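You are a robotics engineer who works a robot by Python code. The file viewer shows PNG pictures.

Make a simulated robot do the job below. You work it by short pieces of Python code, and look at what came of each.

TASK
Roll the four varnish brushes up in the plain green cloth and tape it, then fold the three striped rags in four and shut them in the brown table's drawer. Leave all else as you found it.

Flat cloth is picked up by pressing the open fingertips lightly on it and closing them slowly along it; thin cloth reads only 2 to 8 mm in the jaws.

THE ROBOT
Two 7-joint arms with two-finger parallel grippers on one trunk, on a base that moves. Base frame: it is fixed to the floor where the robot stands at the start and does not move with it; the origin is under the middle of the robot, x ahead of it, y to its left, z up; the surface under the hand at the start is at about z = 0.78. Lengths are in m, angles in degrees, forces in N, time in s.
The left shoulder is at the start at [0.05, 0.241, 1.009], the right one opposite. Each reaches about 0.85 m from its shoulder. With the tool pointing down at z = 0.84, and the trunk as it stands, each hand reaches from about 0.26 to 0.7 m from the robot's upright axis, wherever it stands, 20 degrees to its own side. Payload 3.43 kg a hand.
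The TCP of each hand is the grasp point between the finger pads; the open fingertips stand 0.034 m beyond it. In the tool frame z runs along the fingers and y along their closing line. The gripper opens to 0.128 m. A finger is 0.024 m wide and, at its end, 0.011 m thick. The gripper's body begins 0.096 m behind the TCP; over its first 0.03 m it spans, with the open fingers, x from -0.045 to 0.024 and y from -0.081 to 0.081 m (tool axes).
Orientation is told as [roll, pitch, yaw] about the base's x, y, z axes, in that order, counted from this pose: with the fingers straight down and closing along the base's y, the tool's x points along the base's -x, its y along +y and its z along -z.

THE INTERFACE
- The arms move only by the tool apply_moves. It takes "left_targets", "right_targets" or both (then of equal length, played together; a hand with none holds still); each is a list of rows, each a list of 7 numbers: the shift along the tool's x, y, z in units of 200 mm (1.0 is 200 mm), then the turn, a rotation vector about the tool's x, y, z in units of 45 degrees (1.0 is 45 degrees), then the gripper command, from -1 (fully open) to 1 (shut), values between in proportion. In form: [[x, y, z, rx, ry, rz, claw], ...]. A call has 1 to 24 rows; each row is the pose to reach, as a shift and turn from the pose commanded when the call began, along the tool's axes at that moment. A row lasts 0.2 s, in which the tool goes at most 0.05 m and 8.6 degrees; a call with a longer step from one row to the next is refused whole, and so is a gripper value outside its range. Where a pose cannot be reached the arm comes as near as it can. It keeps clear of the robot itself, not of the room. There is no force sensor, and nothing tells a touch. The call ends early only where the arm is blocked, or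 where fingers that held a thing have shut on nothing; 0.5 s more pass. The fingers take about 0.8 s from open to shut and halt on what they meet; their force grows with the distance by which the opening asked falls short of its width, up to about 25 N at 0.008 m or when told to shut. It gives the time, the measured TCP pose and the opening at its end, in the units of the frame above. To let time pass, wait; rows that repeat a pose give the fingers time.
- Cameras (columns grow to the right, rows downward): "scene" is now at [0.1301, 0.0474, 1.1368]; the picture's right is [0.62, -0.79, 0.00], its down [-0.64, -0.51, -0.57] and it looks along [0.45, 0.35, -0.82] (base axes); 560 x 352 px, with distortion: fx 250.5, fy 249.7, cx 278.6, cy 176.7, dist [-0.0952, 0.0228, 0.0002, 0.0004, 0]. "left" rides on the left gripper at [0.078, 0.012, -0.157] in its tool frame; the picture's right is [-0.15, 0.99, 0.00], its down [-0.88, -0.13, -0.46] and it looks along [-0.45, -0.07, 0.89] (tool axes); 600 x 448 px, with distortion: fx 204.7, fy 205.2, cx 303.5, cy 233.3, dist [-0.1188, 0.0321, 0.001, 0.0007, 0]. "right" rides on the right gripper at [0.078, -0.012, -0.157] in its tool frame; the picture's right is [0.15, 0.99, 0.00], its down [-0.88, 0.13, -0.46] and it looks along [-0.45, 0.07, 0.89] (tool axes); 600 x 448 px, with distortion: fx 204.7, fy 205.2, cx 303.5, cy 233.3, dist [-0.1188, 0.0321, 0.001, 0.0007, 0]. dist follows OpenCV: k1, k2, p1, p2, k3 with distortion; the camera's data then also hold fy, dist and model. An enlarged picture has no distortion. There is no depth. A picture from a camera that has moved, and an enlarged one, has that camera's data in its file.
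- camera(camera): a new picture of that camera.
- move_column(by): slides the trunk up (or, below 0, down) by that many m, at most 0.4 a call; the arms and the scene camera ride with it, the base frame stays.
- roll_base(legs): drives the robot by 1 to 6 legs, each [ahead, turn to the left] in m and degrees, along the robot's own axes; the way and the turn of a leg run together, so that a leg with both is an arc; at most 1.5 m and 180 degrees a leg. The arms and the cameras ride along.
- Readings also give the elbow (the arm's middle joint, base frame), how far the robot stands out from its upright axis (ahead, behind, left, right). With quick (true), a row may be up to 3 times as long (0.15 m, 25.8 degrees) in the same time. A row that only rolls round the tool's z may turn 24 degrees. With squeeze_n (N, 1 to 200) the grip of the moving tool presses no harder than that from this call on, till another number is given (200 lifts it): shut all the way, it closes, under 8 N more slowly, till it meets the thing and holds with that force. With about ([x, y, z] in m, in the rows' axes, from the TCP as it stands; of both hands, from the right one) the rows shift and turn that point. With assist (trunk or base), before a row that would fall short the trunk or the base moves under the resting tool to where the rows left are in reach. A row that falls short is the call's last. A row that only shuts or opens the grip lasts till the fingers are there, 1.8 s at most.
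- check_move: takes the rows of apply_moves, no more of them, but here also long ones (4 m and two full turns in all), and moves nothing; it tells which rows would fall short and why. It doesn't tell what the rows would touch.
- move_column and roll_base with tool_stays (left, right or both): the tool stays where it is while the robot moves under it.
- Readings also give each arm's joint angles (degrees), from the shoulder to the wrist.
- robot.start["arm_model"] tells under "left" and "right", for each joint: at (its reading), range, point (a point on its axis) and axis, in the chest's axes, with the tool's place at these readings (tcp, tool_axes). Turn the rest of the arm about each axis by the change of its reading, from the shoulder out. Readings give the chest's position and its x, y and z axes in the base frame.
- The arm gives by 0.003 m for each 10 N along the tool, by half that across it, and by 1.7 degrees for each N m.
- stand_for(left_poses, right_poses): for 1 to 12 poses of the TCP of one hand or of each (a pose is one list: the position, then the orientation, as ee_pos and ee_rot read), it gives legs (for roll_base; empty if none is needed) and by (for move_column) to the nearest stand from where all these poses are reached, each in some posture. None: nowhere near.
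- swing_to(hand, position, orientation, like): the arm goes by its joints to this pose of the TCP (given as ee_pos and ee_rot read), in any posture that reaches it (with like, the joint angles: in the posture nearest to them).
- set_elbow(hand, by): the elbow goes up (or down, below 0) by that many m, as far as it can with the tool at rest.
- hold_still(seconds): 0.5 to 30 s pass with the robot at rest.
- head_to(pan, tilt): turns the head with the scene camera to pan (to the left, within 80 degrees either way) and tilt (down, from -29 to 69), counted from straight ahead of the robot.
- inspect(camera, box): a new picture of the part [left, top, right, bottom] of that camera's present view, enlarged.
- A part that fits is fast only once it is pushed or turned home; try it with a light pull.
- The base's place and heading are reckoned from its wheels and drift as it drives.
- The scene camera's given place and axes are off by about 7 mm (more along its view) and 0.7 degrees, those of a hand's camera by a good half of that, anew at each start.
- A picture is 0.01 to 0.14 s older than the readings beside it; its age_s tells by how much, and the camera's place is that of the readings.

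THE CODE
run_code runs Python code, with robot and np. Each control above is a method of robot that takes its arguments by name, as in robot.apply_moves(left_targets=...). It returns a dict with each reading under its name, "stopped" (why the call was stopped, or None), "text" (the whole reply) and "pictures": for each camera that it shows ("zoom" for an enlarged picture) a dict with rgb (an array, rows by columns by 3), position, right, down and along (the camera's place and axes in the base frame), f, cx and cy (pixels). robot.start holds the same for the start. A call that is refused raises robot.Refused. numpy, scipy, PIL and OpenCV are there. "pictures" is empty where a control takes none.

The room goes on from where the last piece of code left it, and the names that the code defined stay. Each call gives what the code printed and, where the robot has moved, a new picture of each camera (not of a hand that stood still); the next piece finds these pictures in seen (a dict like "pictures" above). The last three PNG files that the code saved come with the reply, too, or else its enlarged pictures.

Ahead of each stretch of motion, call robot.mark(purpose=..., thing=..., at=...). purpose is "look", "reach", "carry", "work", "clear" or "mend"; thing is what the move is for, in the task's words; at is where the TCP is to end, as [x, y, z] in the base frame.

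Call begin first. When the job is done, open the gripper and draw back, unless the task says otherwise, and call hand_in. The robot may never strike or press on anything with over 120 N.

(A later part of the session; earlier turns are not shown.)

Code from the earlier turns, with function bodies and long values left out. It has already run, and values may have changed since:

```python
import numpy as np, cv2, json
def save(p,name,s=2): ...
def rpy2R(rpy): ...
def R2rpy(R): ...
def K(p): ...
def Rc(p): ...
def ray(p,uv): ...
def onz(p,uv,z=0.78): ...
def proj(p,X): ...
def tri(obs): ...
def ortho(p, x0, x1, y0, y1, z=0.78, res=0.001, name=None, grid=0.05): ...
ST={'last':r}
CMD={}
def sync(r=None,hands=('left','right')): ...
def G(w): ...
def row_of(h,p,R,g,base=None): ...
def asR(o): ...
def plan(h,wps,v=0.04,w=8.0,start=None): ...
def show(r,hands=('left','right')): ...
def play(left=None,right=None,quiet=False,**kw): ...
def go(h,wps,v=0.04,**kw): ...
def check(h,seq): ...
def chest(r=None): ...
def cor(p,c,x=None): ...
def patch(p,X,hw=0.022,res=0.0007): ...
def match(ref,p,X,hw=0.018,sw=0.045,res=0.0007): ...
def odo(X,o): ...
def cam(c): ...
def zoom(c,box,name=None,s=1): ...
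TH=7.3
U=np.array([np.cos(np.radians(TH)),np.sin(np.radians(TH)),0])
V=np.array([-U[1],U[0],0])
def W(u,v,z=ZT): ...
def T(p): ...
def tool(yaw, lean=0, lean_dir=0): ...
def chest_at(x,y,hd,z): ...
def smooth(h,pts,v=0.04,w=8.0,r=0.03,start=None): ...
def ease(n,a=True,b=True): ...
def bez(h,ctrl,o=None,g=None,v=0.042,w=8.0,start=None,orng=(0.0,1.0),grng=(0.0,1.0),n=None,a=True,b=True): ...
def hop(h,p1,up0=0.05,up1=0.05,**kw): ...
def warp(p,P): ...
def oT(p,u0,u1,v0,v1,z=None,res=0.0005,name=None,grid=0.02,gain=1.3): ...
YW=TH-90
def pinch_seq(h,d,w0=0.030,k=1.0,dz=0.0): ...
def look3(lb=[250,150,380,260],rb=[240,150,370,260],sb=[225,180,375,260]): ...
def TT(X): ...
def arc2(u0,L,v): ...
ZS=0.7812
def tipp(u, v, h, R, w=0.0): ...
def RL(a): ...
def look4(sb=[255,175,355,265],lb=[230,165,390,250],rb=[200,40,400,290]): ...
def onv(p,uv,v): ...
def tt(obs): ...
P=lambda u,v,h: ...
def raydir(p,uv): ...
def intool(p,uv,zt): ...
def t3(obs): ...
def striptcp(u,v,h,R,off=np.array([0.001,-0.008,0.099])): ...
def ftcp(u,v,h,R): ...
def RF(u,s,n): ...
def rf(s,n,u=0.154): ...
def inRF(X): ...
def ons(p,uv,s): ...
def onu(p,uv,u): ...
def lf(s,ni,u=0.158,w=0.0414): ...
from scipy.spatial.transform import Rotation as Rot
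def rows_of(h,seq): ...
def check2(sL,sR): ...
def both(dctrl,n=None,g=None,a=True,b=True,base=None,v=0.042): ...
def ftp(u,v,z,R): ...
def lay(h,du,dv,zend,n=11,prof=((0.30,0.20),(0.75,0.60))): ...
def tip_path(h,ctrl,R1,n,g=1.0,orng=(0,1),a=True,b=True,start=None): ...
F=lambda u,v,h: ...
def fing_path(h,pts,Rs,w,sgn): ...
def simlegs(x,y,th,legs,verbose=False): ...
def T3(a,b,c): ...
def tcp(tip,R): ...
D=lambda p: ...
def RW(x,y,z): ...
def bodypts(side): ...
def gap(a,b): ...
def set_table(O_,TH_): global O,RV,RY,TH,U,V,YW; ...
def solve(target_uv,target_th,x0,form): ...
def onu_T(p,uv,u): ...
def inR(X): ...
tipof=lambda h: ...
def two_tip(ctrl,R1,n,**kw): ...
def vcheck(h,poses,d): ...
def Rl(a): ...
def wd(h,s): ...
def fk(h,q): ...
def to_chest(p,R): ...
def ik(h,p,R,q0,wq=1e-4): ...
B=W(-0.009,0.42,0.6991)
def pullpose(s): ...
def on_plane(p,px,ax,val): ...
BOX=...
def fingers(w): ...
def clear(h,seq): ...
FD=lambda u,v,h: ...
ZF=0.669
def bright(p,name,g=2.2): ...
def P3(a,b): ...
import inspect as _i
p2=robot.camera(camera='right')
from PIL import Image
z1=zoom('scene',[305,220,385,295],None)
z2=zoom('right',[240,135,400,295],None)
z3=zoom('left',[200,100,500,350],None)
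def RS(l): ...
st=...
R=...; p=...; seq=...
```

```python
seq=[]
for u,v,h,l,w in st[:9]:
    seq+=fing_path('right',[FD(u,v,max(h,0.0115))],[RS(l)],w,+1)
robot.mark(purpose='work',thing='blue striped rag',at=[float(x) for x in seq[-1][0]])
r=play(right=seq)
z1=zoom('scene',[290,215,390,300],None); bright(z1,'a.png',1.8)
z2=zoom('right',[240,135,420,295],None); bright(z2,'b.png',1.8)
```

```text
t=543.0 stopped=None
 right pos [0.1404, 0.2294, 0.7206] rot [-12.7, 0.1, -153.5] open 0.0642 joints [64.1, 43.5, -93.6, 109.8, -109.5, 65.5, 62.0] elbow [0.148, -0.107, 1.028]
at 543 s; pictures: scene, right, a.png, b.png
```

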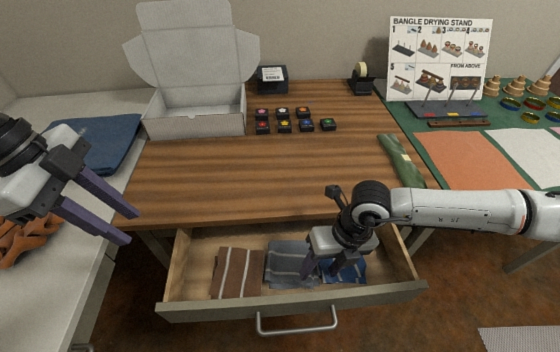

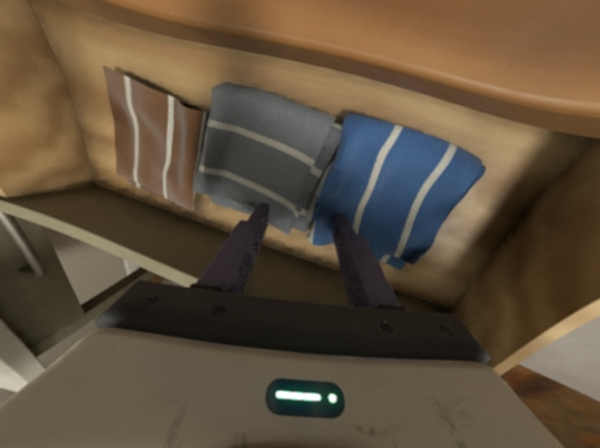

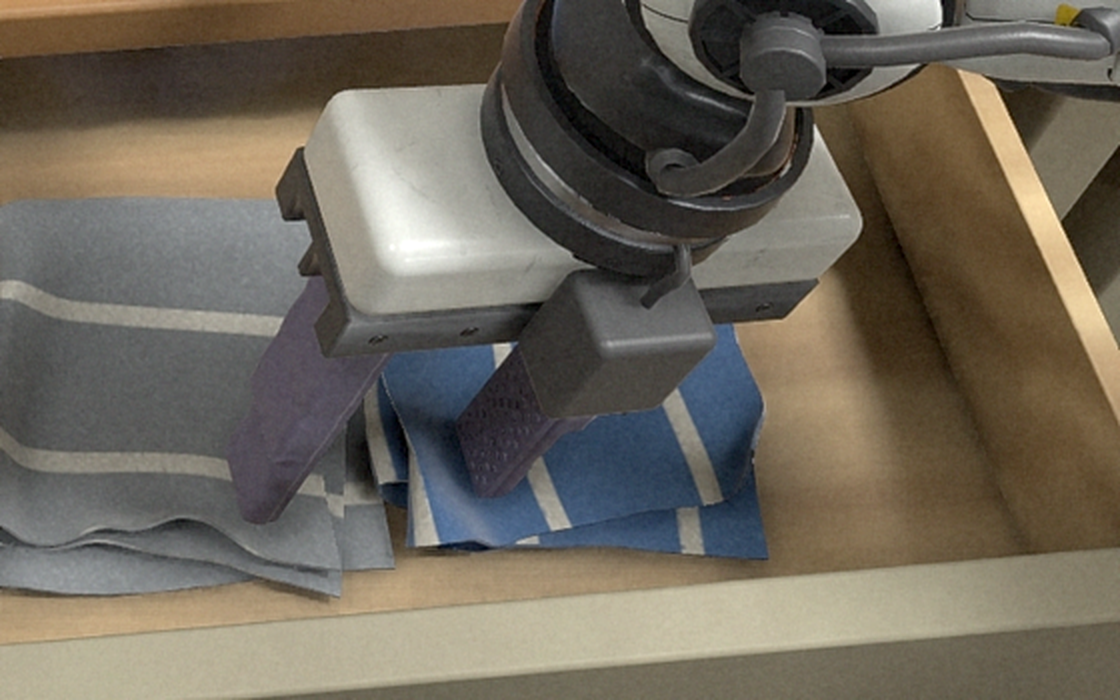

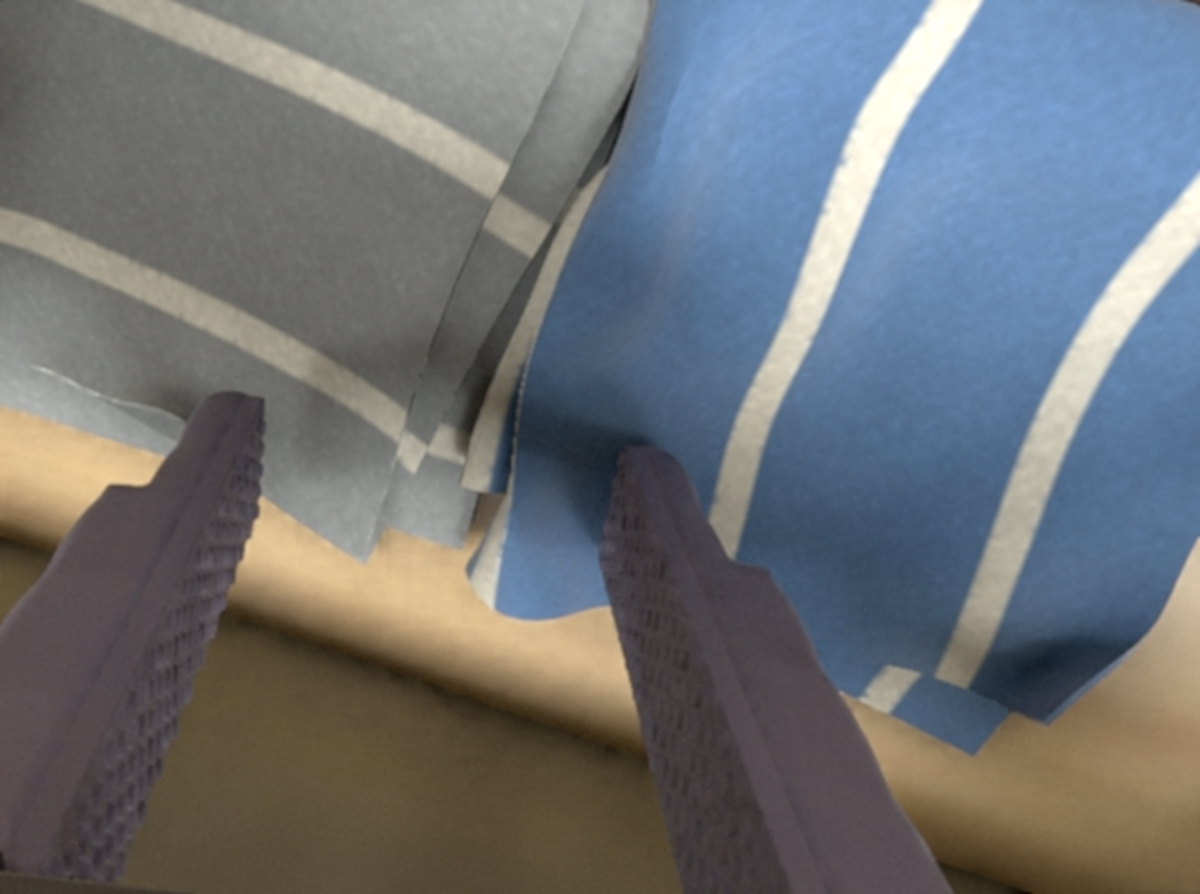

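```python
for a,b in [((378,485),(462,487)),((388,482),(489,490)),((438,545),(495,608)),((410,546),(470,570)),((767,558),(975,754)),((720,502),(968,688)),((340,598),(365,561)),((395,568),(463,546))]:
    print(P3(a,b)+[0,0,ZS-ZF])
z3=zoom('left',[270,300,390,420],None); bright(z3,'c.png',2.0)
z4=zoom('right',[290,95,500,280],None); bright(z4,'d.png',1.6)
```

```text
[-0.1137  0.3552  0.0128]
[-0.1128  0.3509  0.0114]
[-0.1343  0.3418  0.0174]
[-0.1316  0.349   0.0108]
[-0.1405  0.2391 -0.0005]
[-0.1245  0.2494  0.004 ]
[-0.1419  0.3715  0.0032]
[-0.1333  0.3526 -0.0016]
at 543 s; pictures: c.png, d.png
```

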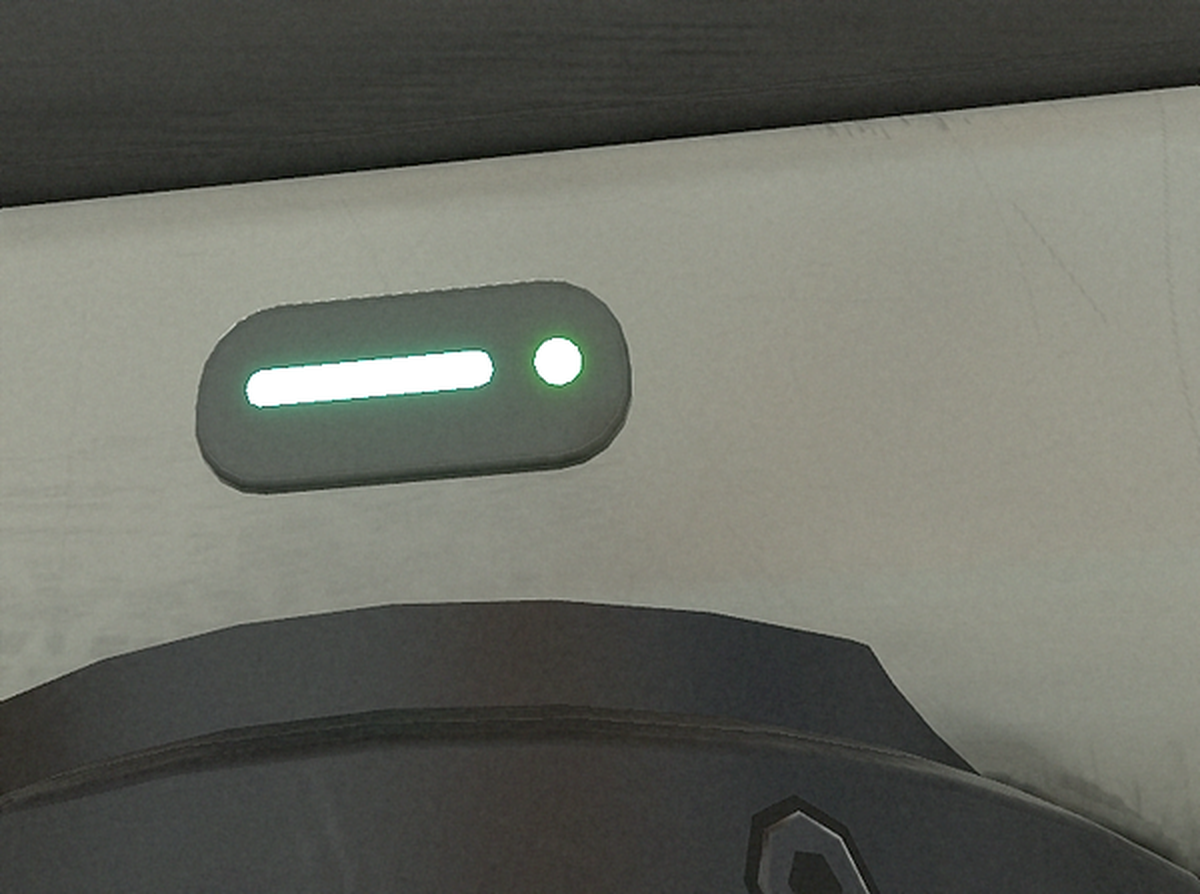

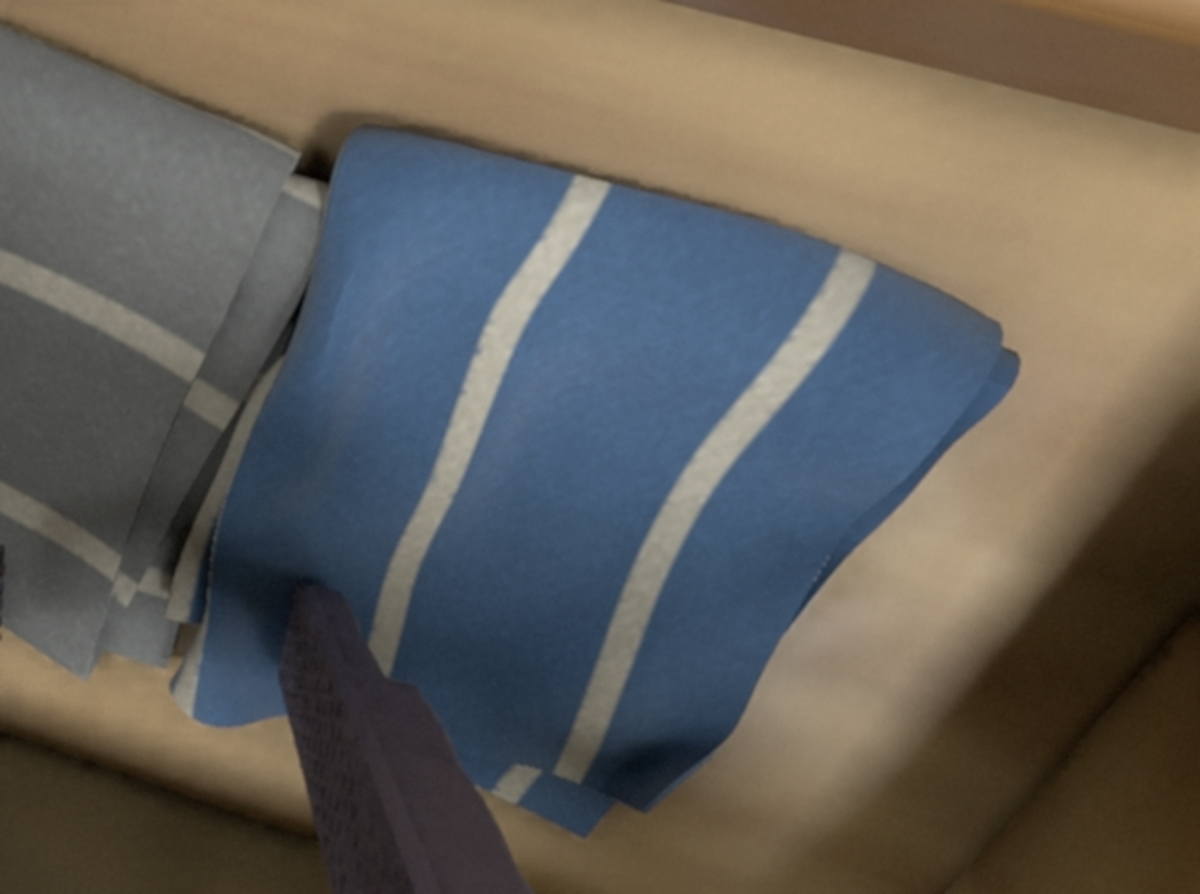

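```python
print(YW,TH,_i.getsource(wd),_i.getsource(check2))
print(T(B), ST['last']['text'][:1500])
ps=cam('scene')
zz=zoom('scene',[235,285,355,345],'a.png',2)
print(zz['rgb'].shape)
```

```text
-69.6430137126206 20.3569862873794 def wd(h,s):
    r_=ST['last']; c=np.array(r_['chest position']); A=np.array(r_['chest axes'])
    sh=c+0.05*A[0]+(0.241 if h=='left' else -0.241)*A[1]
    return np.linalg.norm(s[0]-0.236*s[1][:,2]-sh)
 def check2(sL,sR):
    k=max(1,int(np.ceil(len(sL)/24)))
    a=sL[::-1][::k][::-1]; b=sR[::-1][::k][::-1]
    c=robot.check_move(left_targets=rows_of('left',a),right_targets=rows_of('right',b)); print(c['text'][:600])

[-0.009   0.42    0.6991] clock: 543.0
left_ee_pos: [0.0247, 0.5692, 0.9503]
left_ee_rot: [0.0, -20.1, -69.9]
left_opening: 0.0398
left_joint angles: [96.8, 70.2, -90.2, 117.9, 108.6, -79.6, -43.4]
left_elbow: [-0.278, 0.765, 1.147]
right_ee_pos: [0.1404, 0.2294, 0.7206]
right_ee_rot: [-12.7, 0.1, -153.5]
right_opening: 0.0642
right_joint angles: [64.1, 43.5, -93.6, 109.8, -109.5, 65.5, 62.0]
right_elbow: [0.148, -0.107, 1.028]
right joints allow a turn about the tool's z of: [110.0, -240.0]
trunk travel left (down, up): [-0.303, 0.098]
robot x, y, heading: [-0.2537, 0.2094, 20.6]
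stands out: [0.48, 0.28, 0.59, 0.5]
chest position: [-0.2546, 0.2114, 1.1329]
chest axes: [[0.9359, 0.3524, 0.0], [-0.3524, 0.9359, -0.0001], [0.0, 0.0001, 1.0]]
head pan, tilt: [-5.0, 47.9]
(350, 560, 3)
at 543 s; pictures: a.png
```

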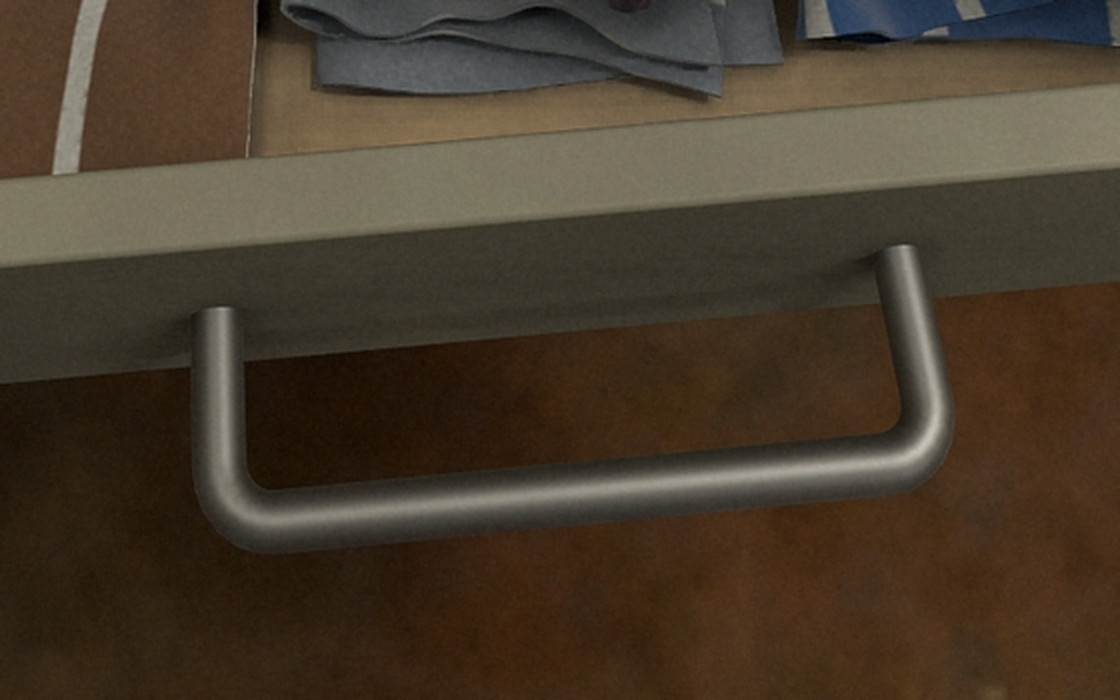

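```python
def onz(p,px,z):
    o_=np.array(p['position']); d_=ray(p,px); d_=np.array(d_[1] if isinstance(d_,tuple) else d_).ravel()
    return np.round(T(o_+d_*(z-o_[2])/d_[2]),4)
for px in [(300,520),(585,494),(870,465)]: print(onz(zz,(px[0]/2,px[1]/2),0.699))
for px in [(300,243),(585,217),(870,192)]: print('front top outer',onz(zz,(px[0]/2,px[1]/2),0.754))
pg,Rg,_=pullpose(0.22)
bar=B-0.22*U
pre_tip=bar-0.045*Rg[:,2]
print(T(pre_tip))
s1=tip_path('right',[FD(-0.108,0.372,0.075),FD(-0.11,0.40,0.15),W(-0.235,0.42,0.83),pre_tip],Rg,14,g=G(0.03),orng=(0.12,0.9))
g0=CMD['right'][2]
s1=[(p,R,g0+(G(0.03)-g0)*min(1,max(0,(i-2)/6))) for i,(p,R,g) in enumerate(s1)]
pr=CMD['right']
for s in s1:
    print(np.round(T(s[0]+0.034*s[1][:,2]),3), round(np.degrees(Rot.from_matrix(pr[1].T@s[1]).magnitude()),1), round(np.linalg.norm(s[0]-pr[0]),3), round(wd('right',s),3), clear('right',[s])); pr=s
print(vcheck('right',s1,0))
s2=[(pg,Rg,G(0.03))]+[pullpose(s) for s in np.linspace(0.2,-0.007,9)]
print([round(wd('right',s),3) for s in s2])
print(vcheck('right',s1+s2,0))
```

```text
[-0.2312  0.4825  0.699 ]
[-0.2315  0.4194  0.699 ]
[-0.2312  0.3552  0.699 ]
front top outer [-0.1904  0.4785  0.754 ]
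front top outer [-0.1903  0.4169  0.754 ]
front top outer [-0.1905  0.3544  0.754 ]
[-0.2382  0.42    0.7432]
[-0.11   0.361  0.697] 0.0 0.01 0.38 {'slab': 75, 'front': 42, 'floor': 18}
[-0.11   0.366  0.714] 0.0 0.017 0.373 {'front': 42, 'floor': 34}
[-0.112  0.372  0.732] 7.6 0.02 0.366 {'front': 35, 'floor': 54}
[-0.117  0.378  0.751] 8.9 0.02 0.356 {'front': 25, 'floor': 74}
[-0.125  0.385  0.767] 8.9 0.021 0.345 {'front': 20}
[-0.137  0.392  0.781] 8.9 0.021 0.331 {'front': 27}
[-0.153  0.398  0.792] 8.9 0.021 0.316 {'front': 36}
[-0.17   0.404  0.798] 8.9 0.021 0.3 {'front': 41}
[-0.189  0.41   0.799] 8.9 0.021 0.284 {'front': 44}
[-0.208  0.414  0.794] 8.9 0.021 0.271 {'front': 40}
[-0.223  0.418  0.782] 8.9 0.021 0.262 {'front': 32}
[-0.234  0.419  0.765] 8.0 0.02 0.259 {'front': 24}
[-0.237  0.42   0.751] 0.0 0.015 0.264 {'front': 23}
[-0.238  0.42   0.743] 0.0 0.008 0.267 {'front': 23}
every row is in reach
[np.float64(0.309), np.float64(0.315), np.float64(0.323), np.float64(0.332), np.float64(0.342), np.float64(0.353), np.float64(0.365), np.float64(0.379), np.float64(0.394), np.float64(0.41)]
every row is in reach
at 543 s; pictures: scene
```

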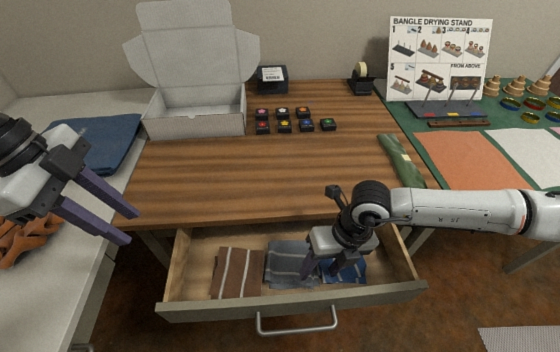

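```python
pre_tip=pre_tip-0.001*U
s1=tip_path('right',[FD(-0.108,0.372,0.075),FD(-0.11,0.40,0.15),W(-0.235,0.42,0.83),pre_tip],Rg,15,g=G(0.03),orng=(0.10,0.92))
s1=[(p,R,g0+(G(0.03)-g0)*min(1,max(0,(i-2)/6))) for i,(p,R,g) in enumerate(s1)]
robot.mark(purpose='reach',thing='drawer handle',at=[float(x) for x in pg])
r=play(right=s1)
z1=zoom('scene',[195,215,395,340],None); bright(z1,'a.png',1.7)
z2=zoom('right',[150,100,450,325],None); bright(z2,'b.png',1.6)
z3=zoom('left',[140,150,310,290],None); bright(z3,'c.png',1.7)
```

```text
t=546.4 stopped=None
 right pos [-0.0115, 0.246, 0.7757] rot [11.8, -0.1, -69.5] open 0.0301 joints [78.0, 15.3, -112.5, 135.8, -126.3, 88.1, 35.9] elbow [0.176, 0.047, 1.062]
at 546 s; pictures: scene, right, a.png, b.png, c.png
```

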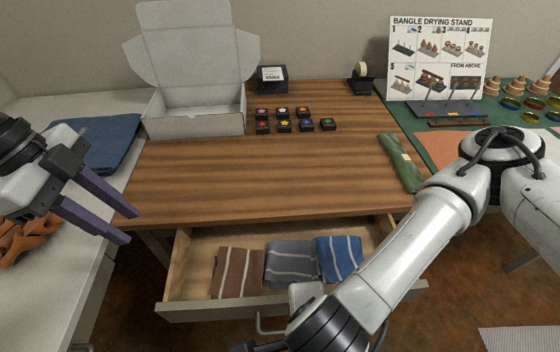

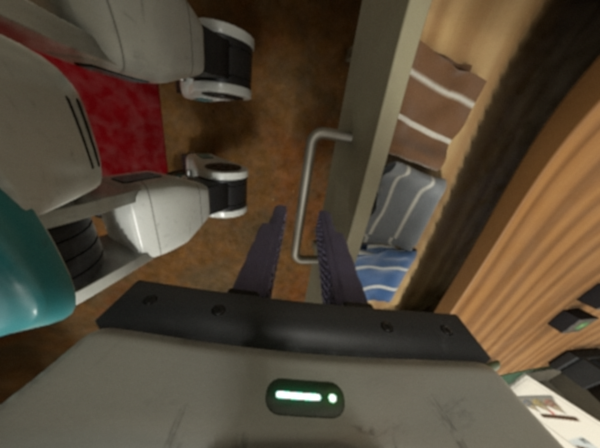

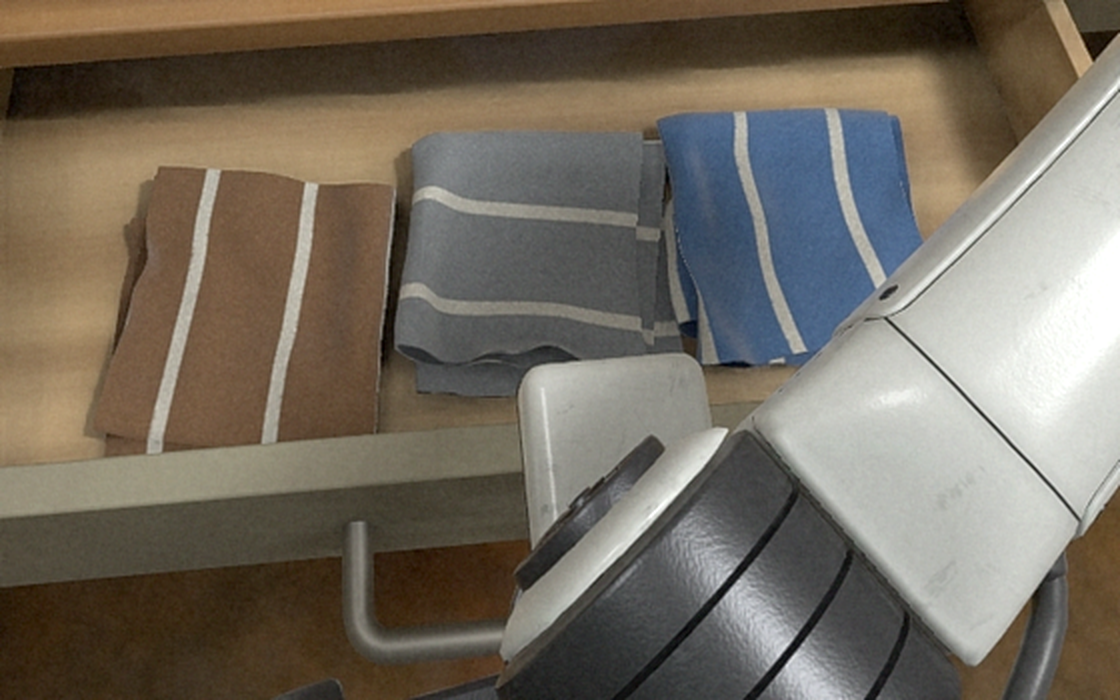

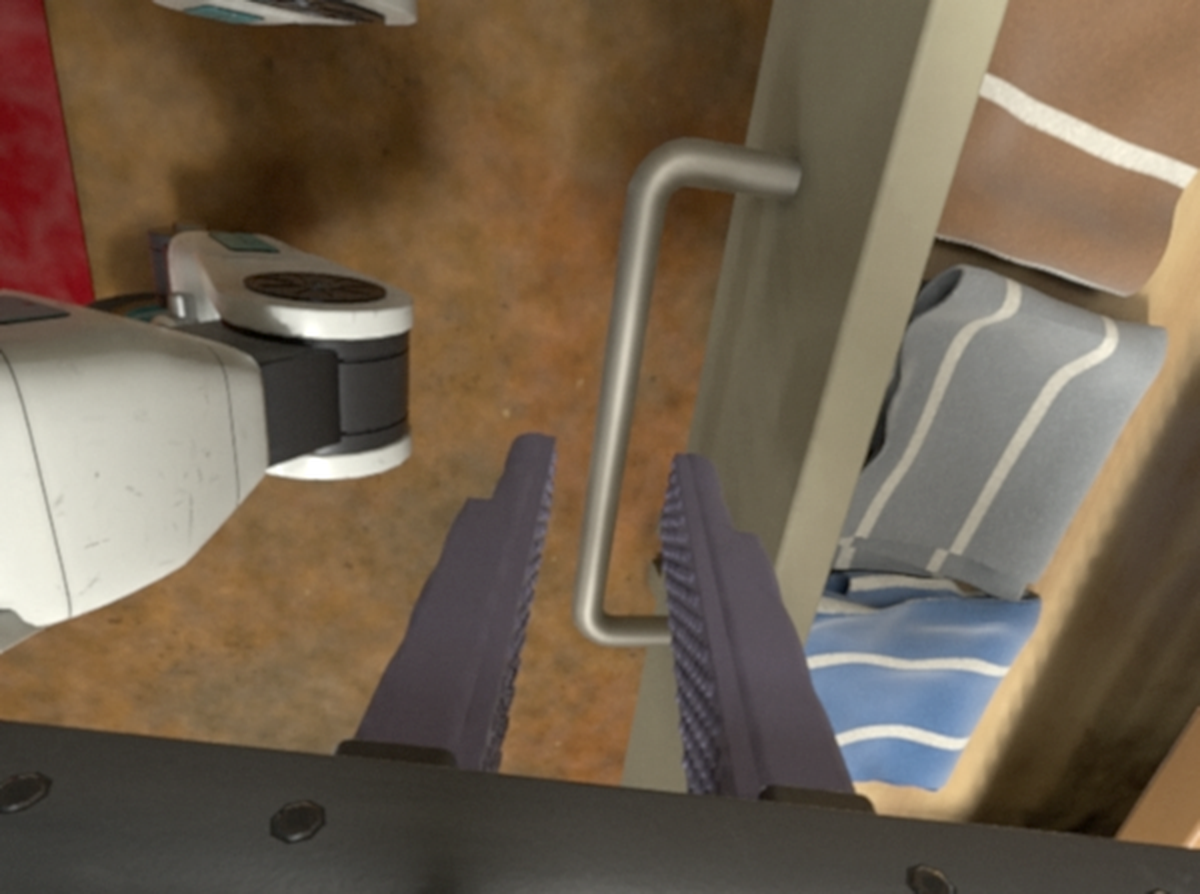

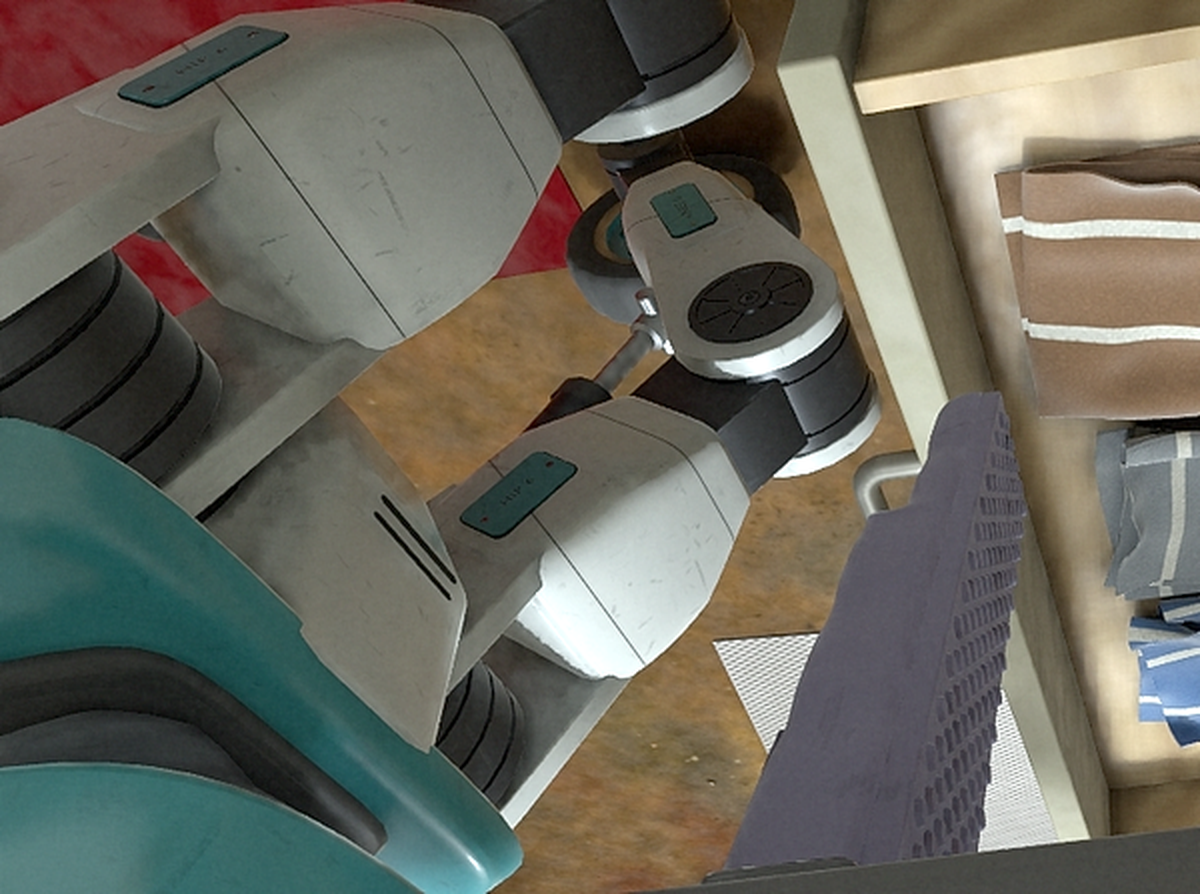

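```python
for px in [(638,270),(617,400),(597,550)]: print(onz(z2,(px[0]/2,px[1]/2),0.699))
S0=0.221
pg,Rg,_=pullpose(S0)
sa=bez('right',[pg],o=Rg,g=G(0.03),n=4)
ss=S0-ease(16,True,True)*(S0-0.010)
sb=[pullpose(s) for s in ss]
print(np.round(ss,3))
print(vcheck('right',sa+sb+[pullpose(-0.007)],0))
for s in sb[-3:]+[pullpose(-0.007)]: 
    bx=dict(BOX); BOX.clear(); BOX['slab']=bx['slab']; print(clear('right',[s])); BOX.clear(); BOX.update(bx)
```

```text
[-0.2298  0.4707  0.699 ]
[-0.2304  0.4303  0.699 ]
[-0.2296  0.3747  0.699 ]
[0.214 0.204 0.192 0.179 0.164 0.149 0.132 0.116 0.099 0.082 0.067 0.052
 0.039 0.027 0.017 0.01 ]
every row is in reach
{'slab': 47}
{'slab': 40}
{'slab': 35}
{'slab': 21}
at 546 s; pictures: scene
```

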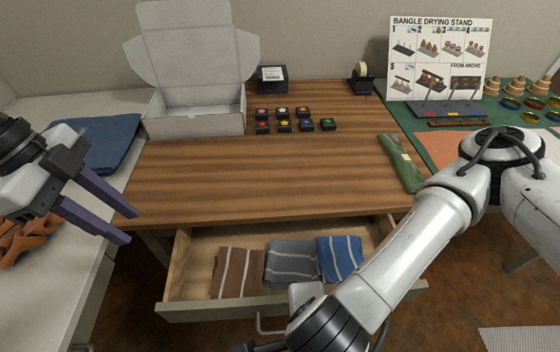

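```python
robot.mark(purpose='reach',thing='drawer handle',at=[float(x) for x in pg])
r=play(right=sa+[(pg,Rg,1.0)])
print(r['right_opening'])
if r['stopped'] is None and 0.006<r['right_opening']<0.016:
    ss=S0-ease(18,True,True)*(S0+0.004)
    sb=[pullpose(s) for s in ss]
    robot.mark(purpose='work',thing="brown table's drawer",at=[float(x) for x in sb[-1][0]])
    r=play(right=sb)
    print(T(np.array(r['right_ee_pos'])),T(sb[-1][0]))
    z1=zoom('scene',[150,170,440,350],None); bright(z1,'a.png',1.9)
    z2=zoom('right',[150,50,450,275],None); bright(z2,'b.png',1.8)
```

```text
t=548.3 stopped=None
 right pos [0.0025, 0.2508, 0.7116] rot [11.9, -0.2, -69.4] open 0.0117 joints [72.3, 15.9, -119.3, 126.8, -135.5, 81.5, 32.3] elbow [0.169, 0.04, 1.031]
0.0117
t=552.3 stopped=None
 right pos [0.1993, 0.3241, 0.707] rot [42.0, -0.1, -69.3] open 0.0117 joints [76.0, 14.5, -124.9, 104.7, -159.3, 74.2, 30.2] elbow [0.173, 0.048, 1.048]
[-0.0213  0.42    0.707 ] [-0.0139  0.42    0.7086]
at 552 s; pictures: scene, right, a.png, b.png
```

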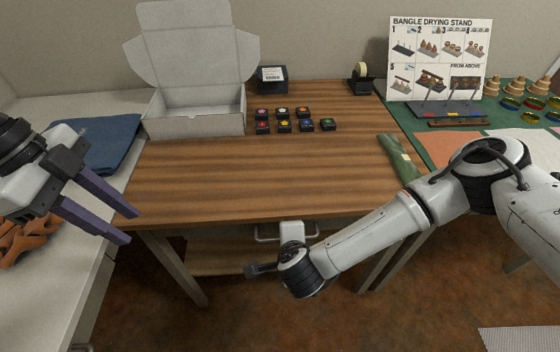

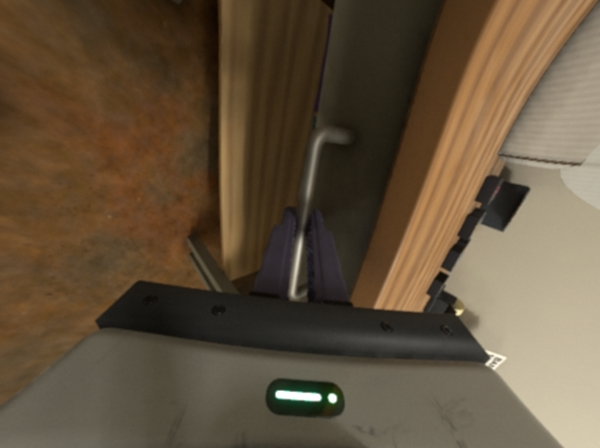

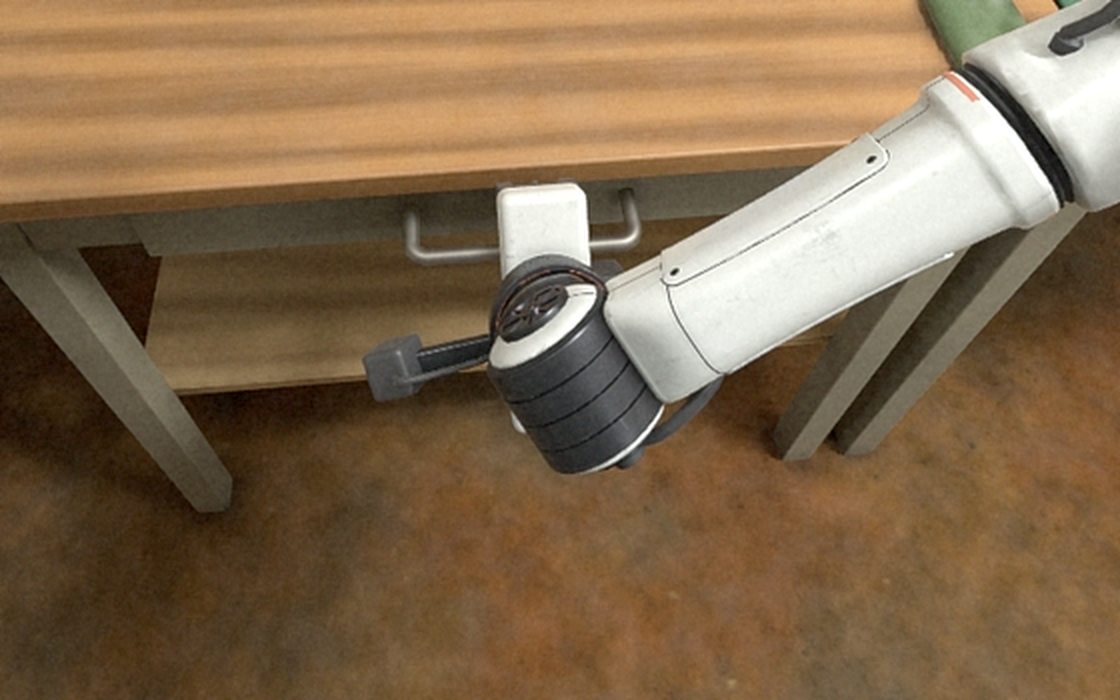

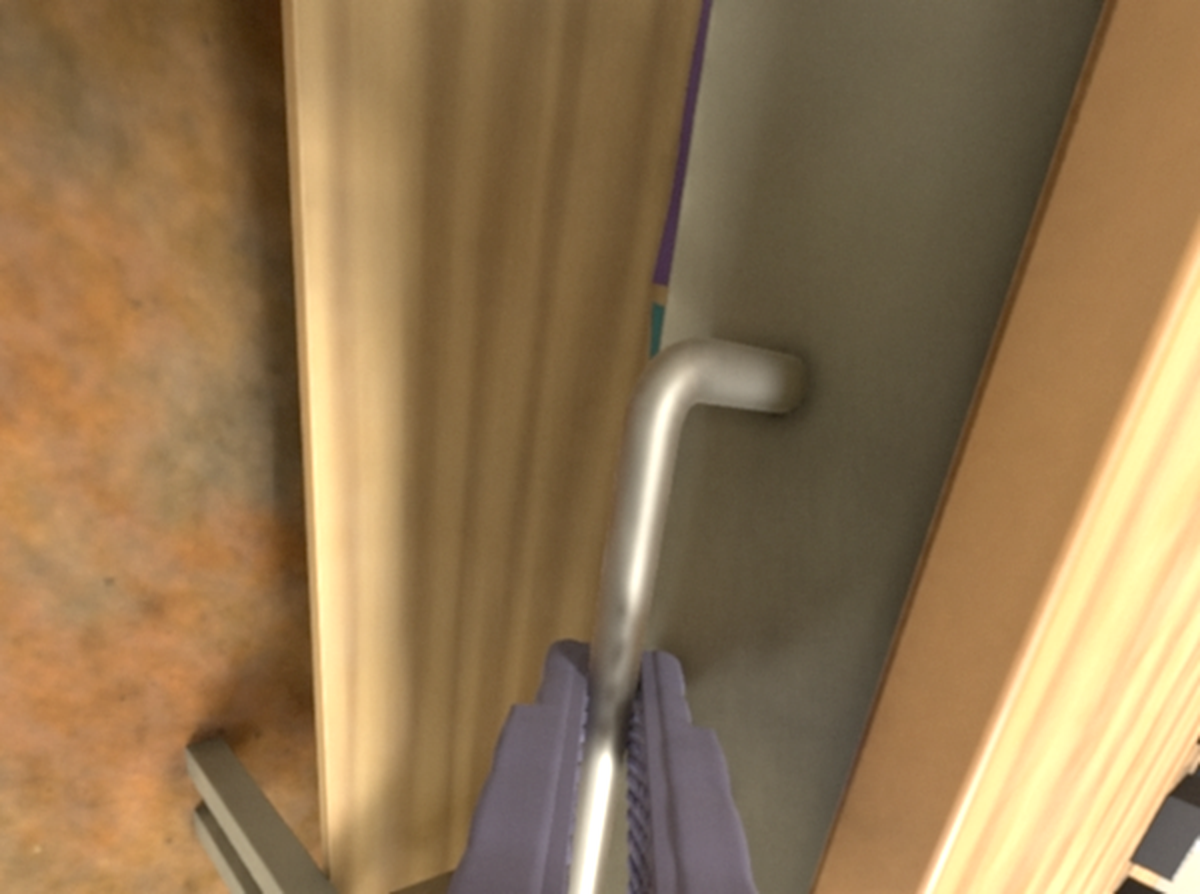

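```python
for px in [(655,450),(637,570)]: print('bar R',onz(z2,(px[0]/2,px[1]/2),0.699))
print('foot R',onz(z2,(787/2,385/2),0.699))
z3=zoom('scene',[245,205,325,255],None); bright(z3,'a.png',2.4)
z4=zoom('scene',[140,205,220,255],None); bright(z4,'b.png',2.6)
z5=zoom('left',[280,120,420,260],None); bright(z5,'c.png',2.0)
```

```text
bar R [-0.0141  0.4847  0.699 ]
bar R [-0.0138  0.4588  0.699 ]
foot R [0.0266 0.5011 0.699 ]
at 552 s; pictures: a.png, b.png, c.png
```

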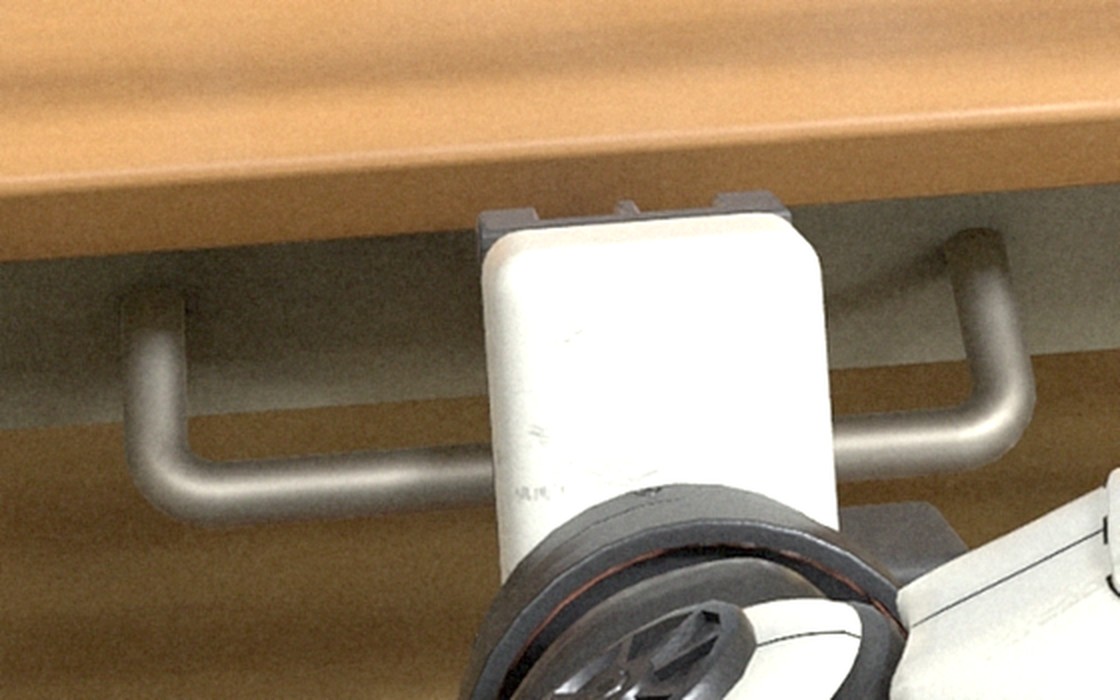

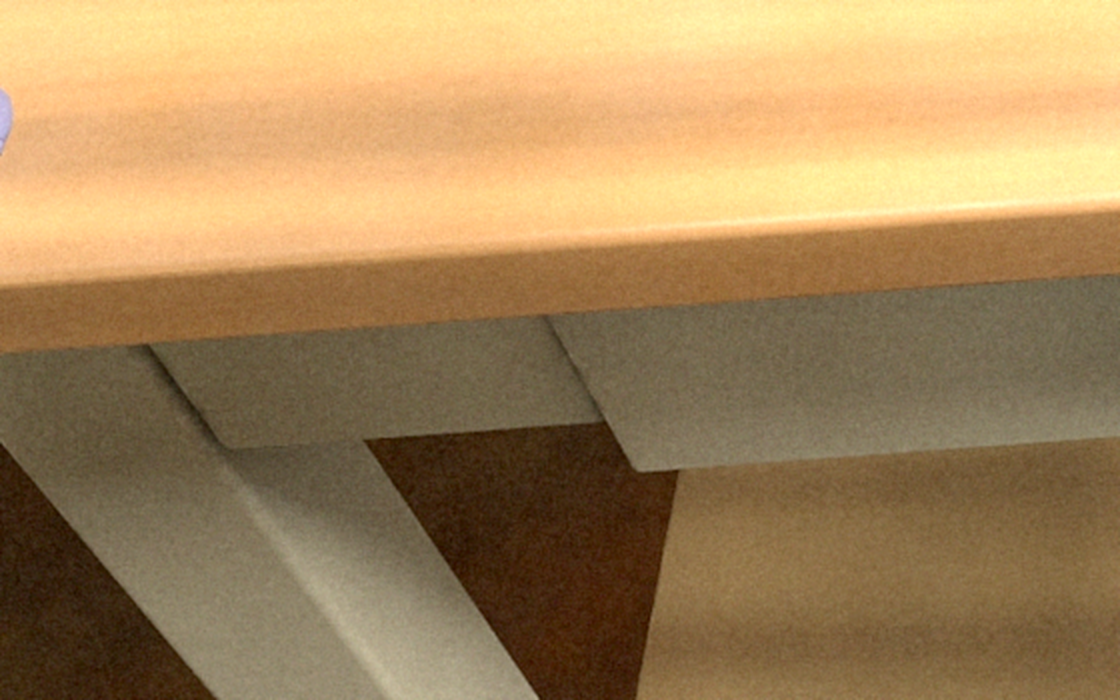

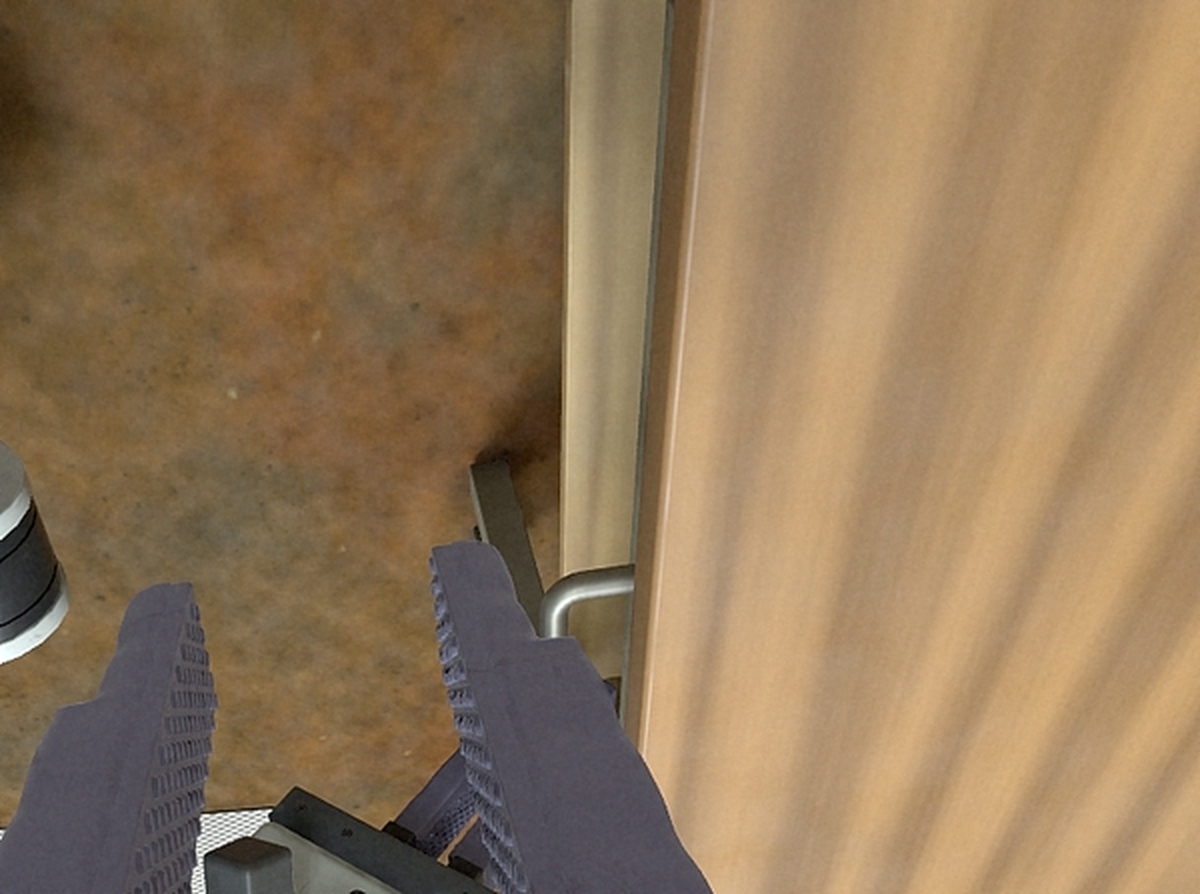

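```python
sb=[pullpose(s) for s in (-0.007,-0.0095,-0.011)]
robot.mark(purpose='work',thing="brown table's drawer",at=[float(x) for x in sb[-1][0]])
r=play(right=sb)
print(T(np.array(r['right_ee_pos'])),T(sb[-1][0]))
z2=zoom('right',[150,50,450,275],None); bright(z2,'b.png',1.8)
z4=zoom('scene',[140,205,220,255],None); bright(z4,'a.png',2.6)
for px in [(655,450),(637,570)]: print('bar R',onz(z2,(px[0]/2,px[1]/2),0.699))
```

```text
t=553.0 stopped=None
 right pos [0.2044, 0.326, 0.707] rot [42.0, 0.0, -69.3] open 0.0117 joints [76.7, 14.1, -125.5, 103.7, -158.7, 73.0, 30.4] elbow [0.173, 0.051, 1.051]
[-0.0159  0.42    0.707 ] [-0.0069  0.42    0.7086]
bar R [-0.0085  0.4846  0.699 ]
bar R [-0.0082  0.4587  0.699 ]
at 553 s; pictures: scene, right, b.png, a.png
```

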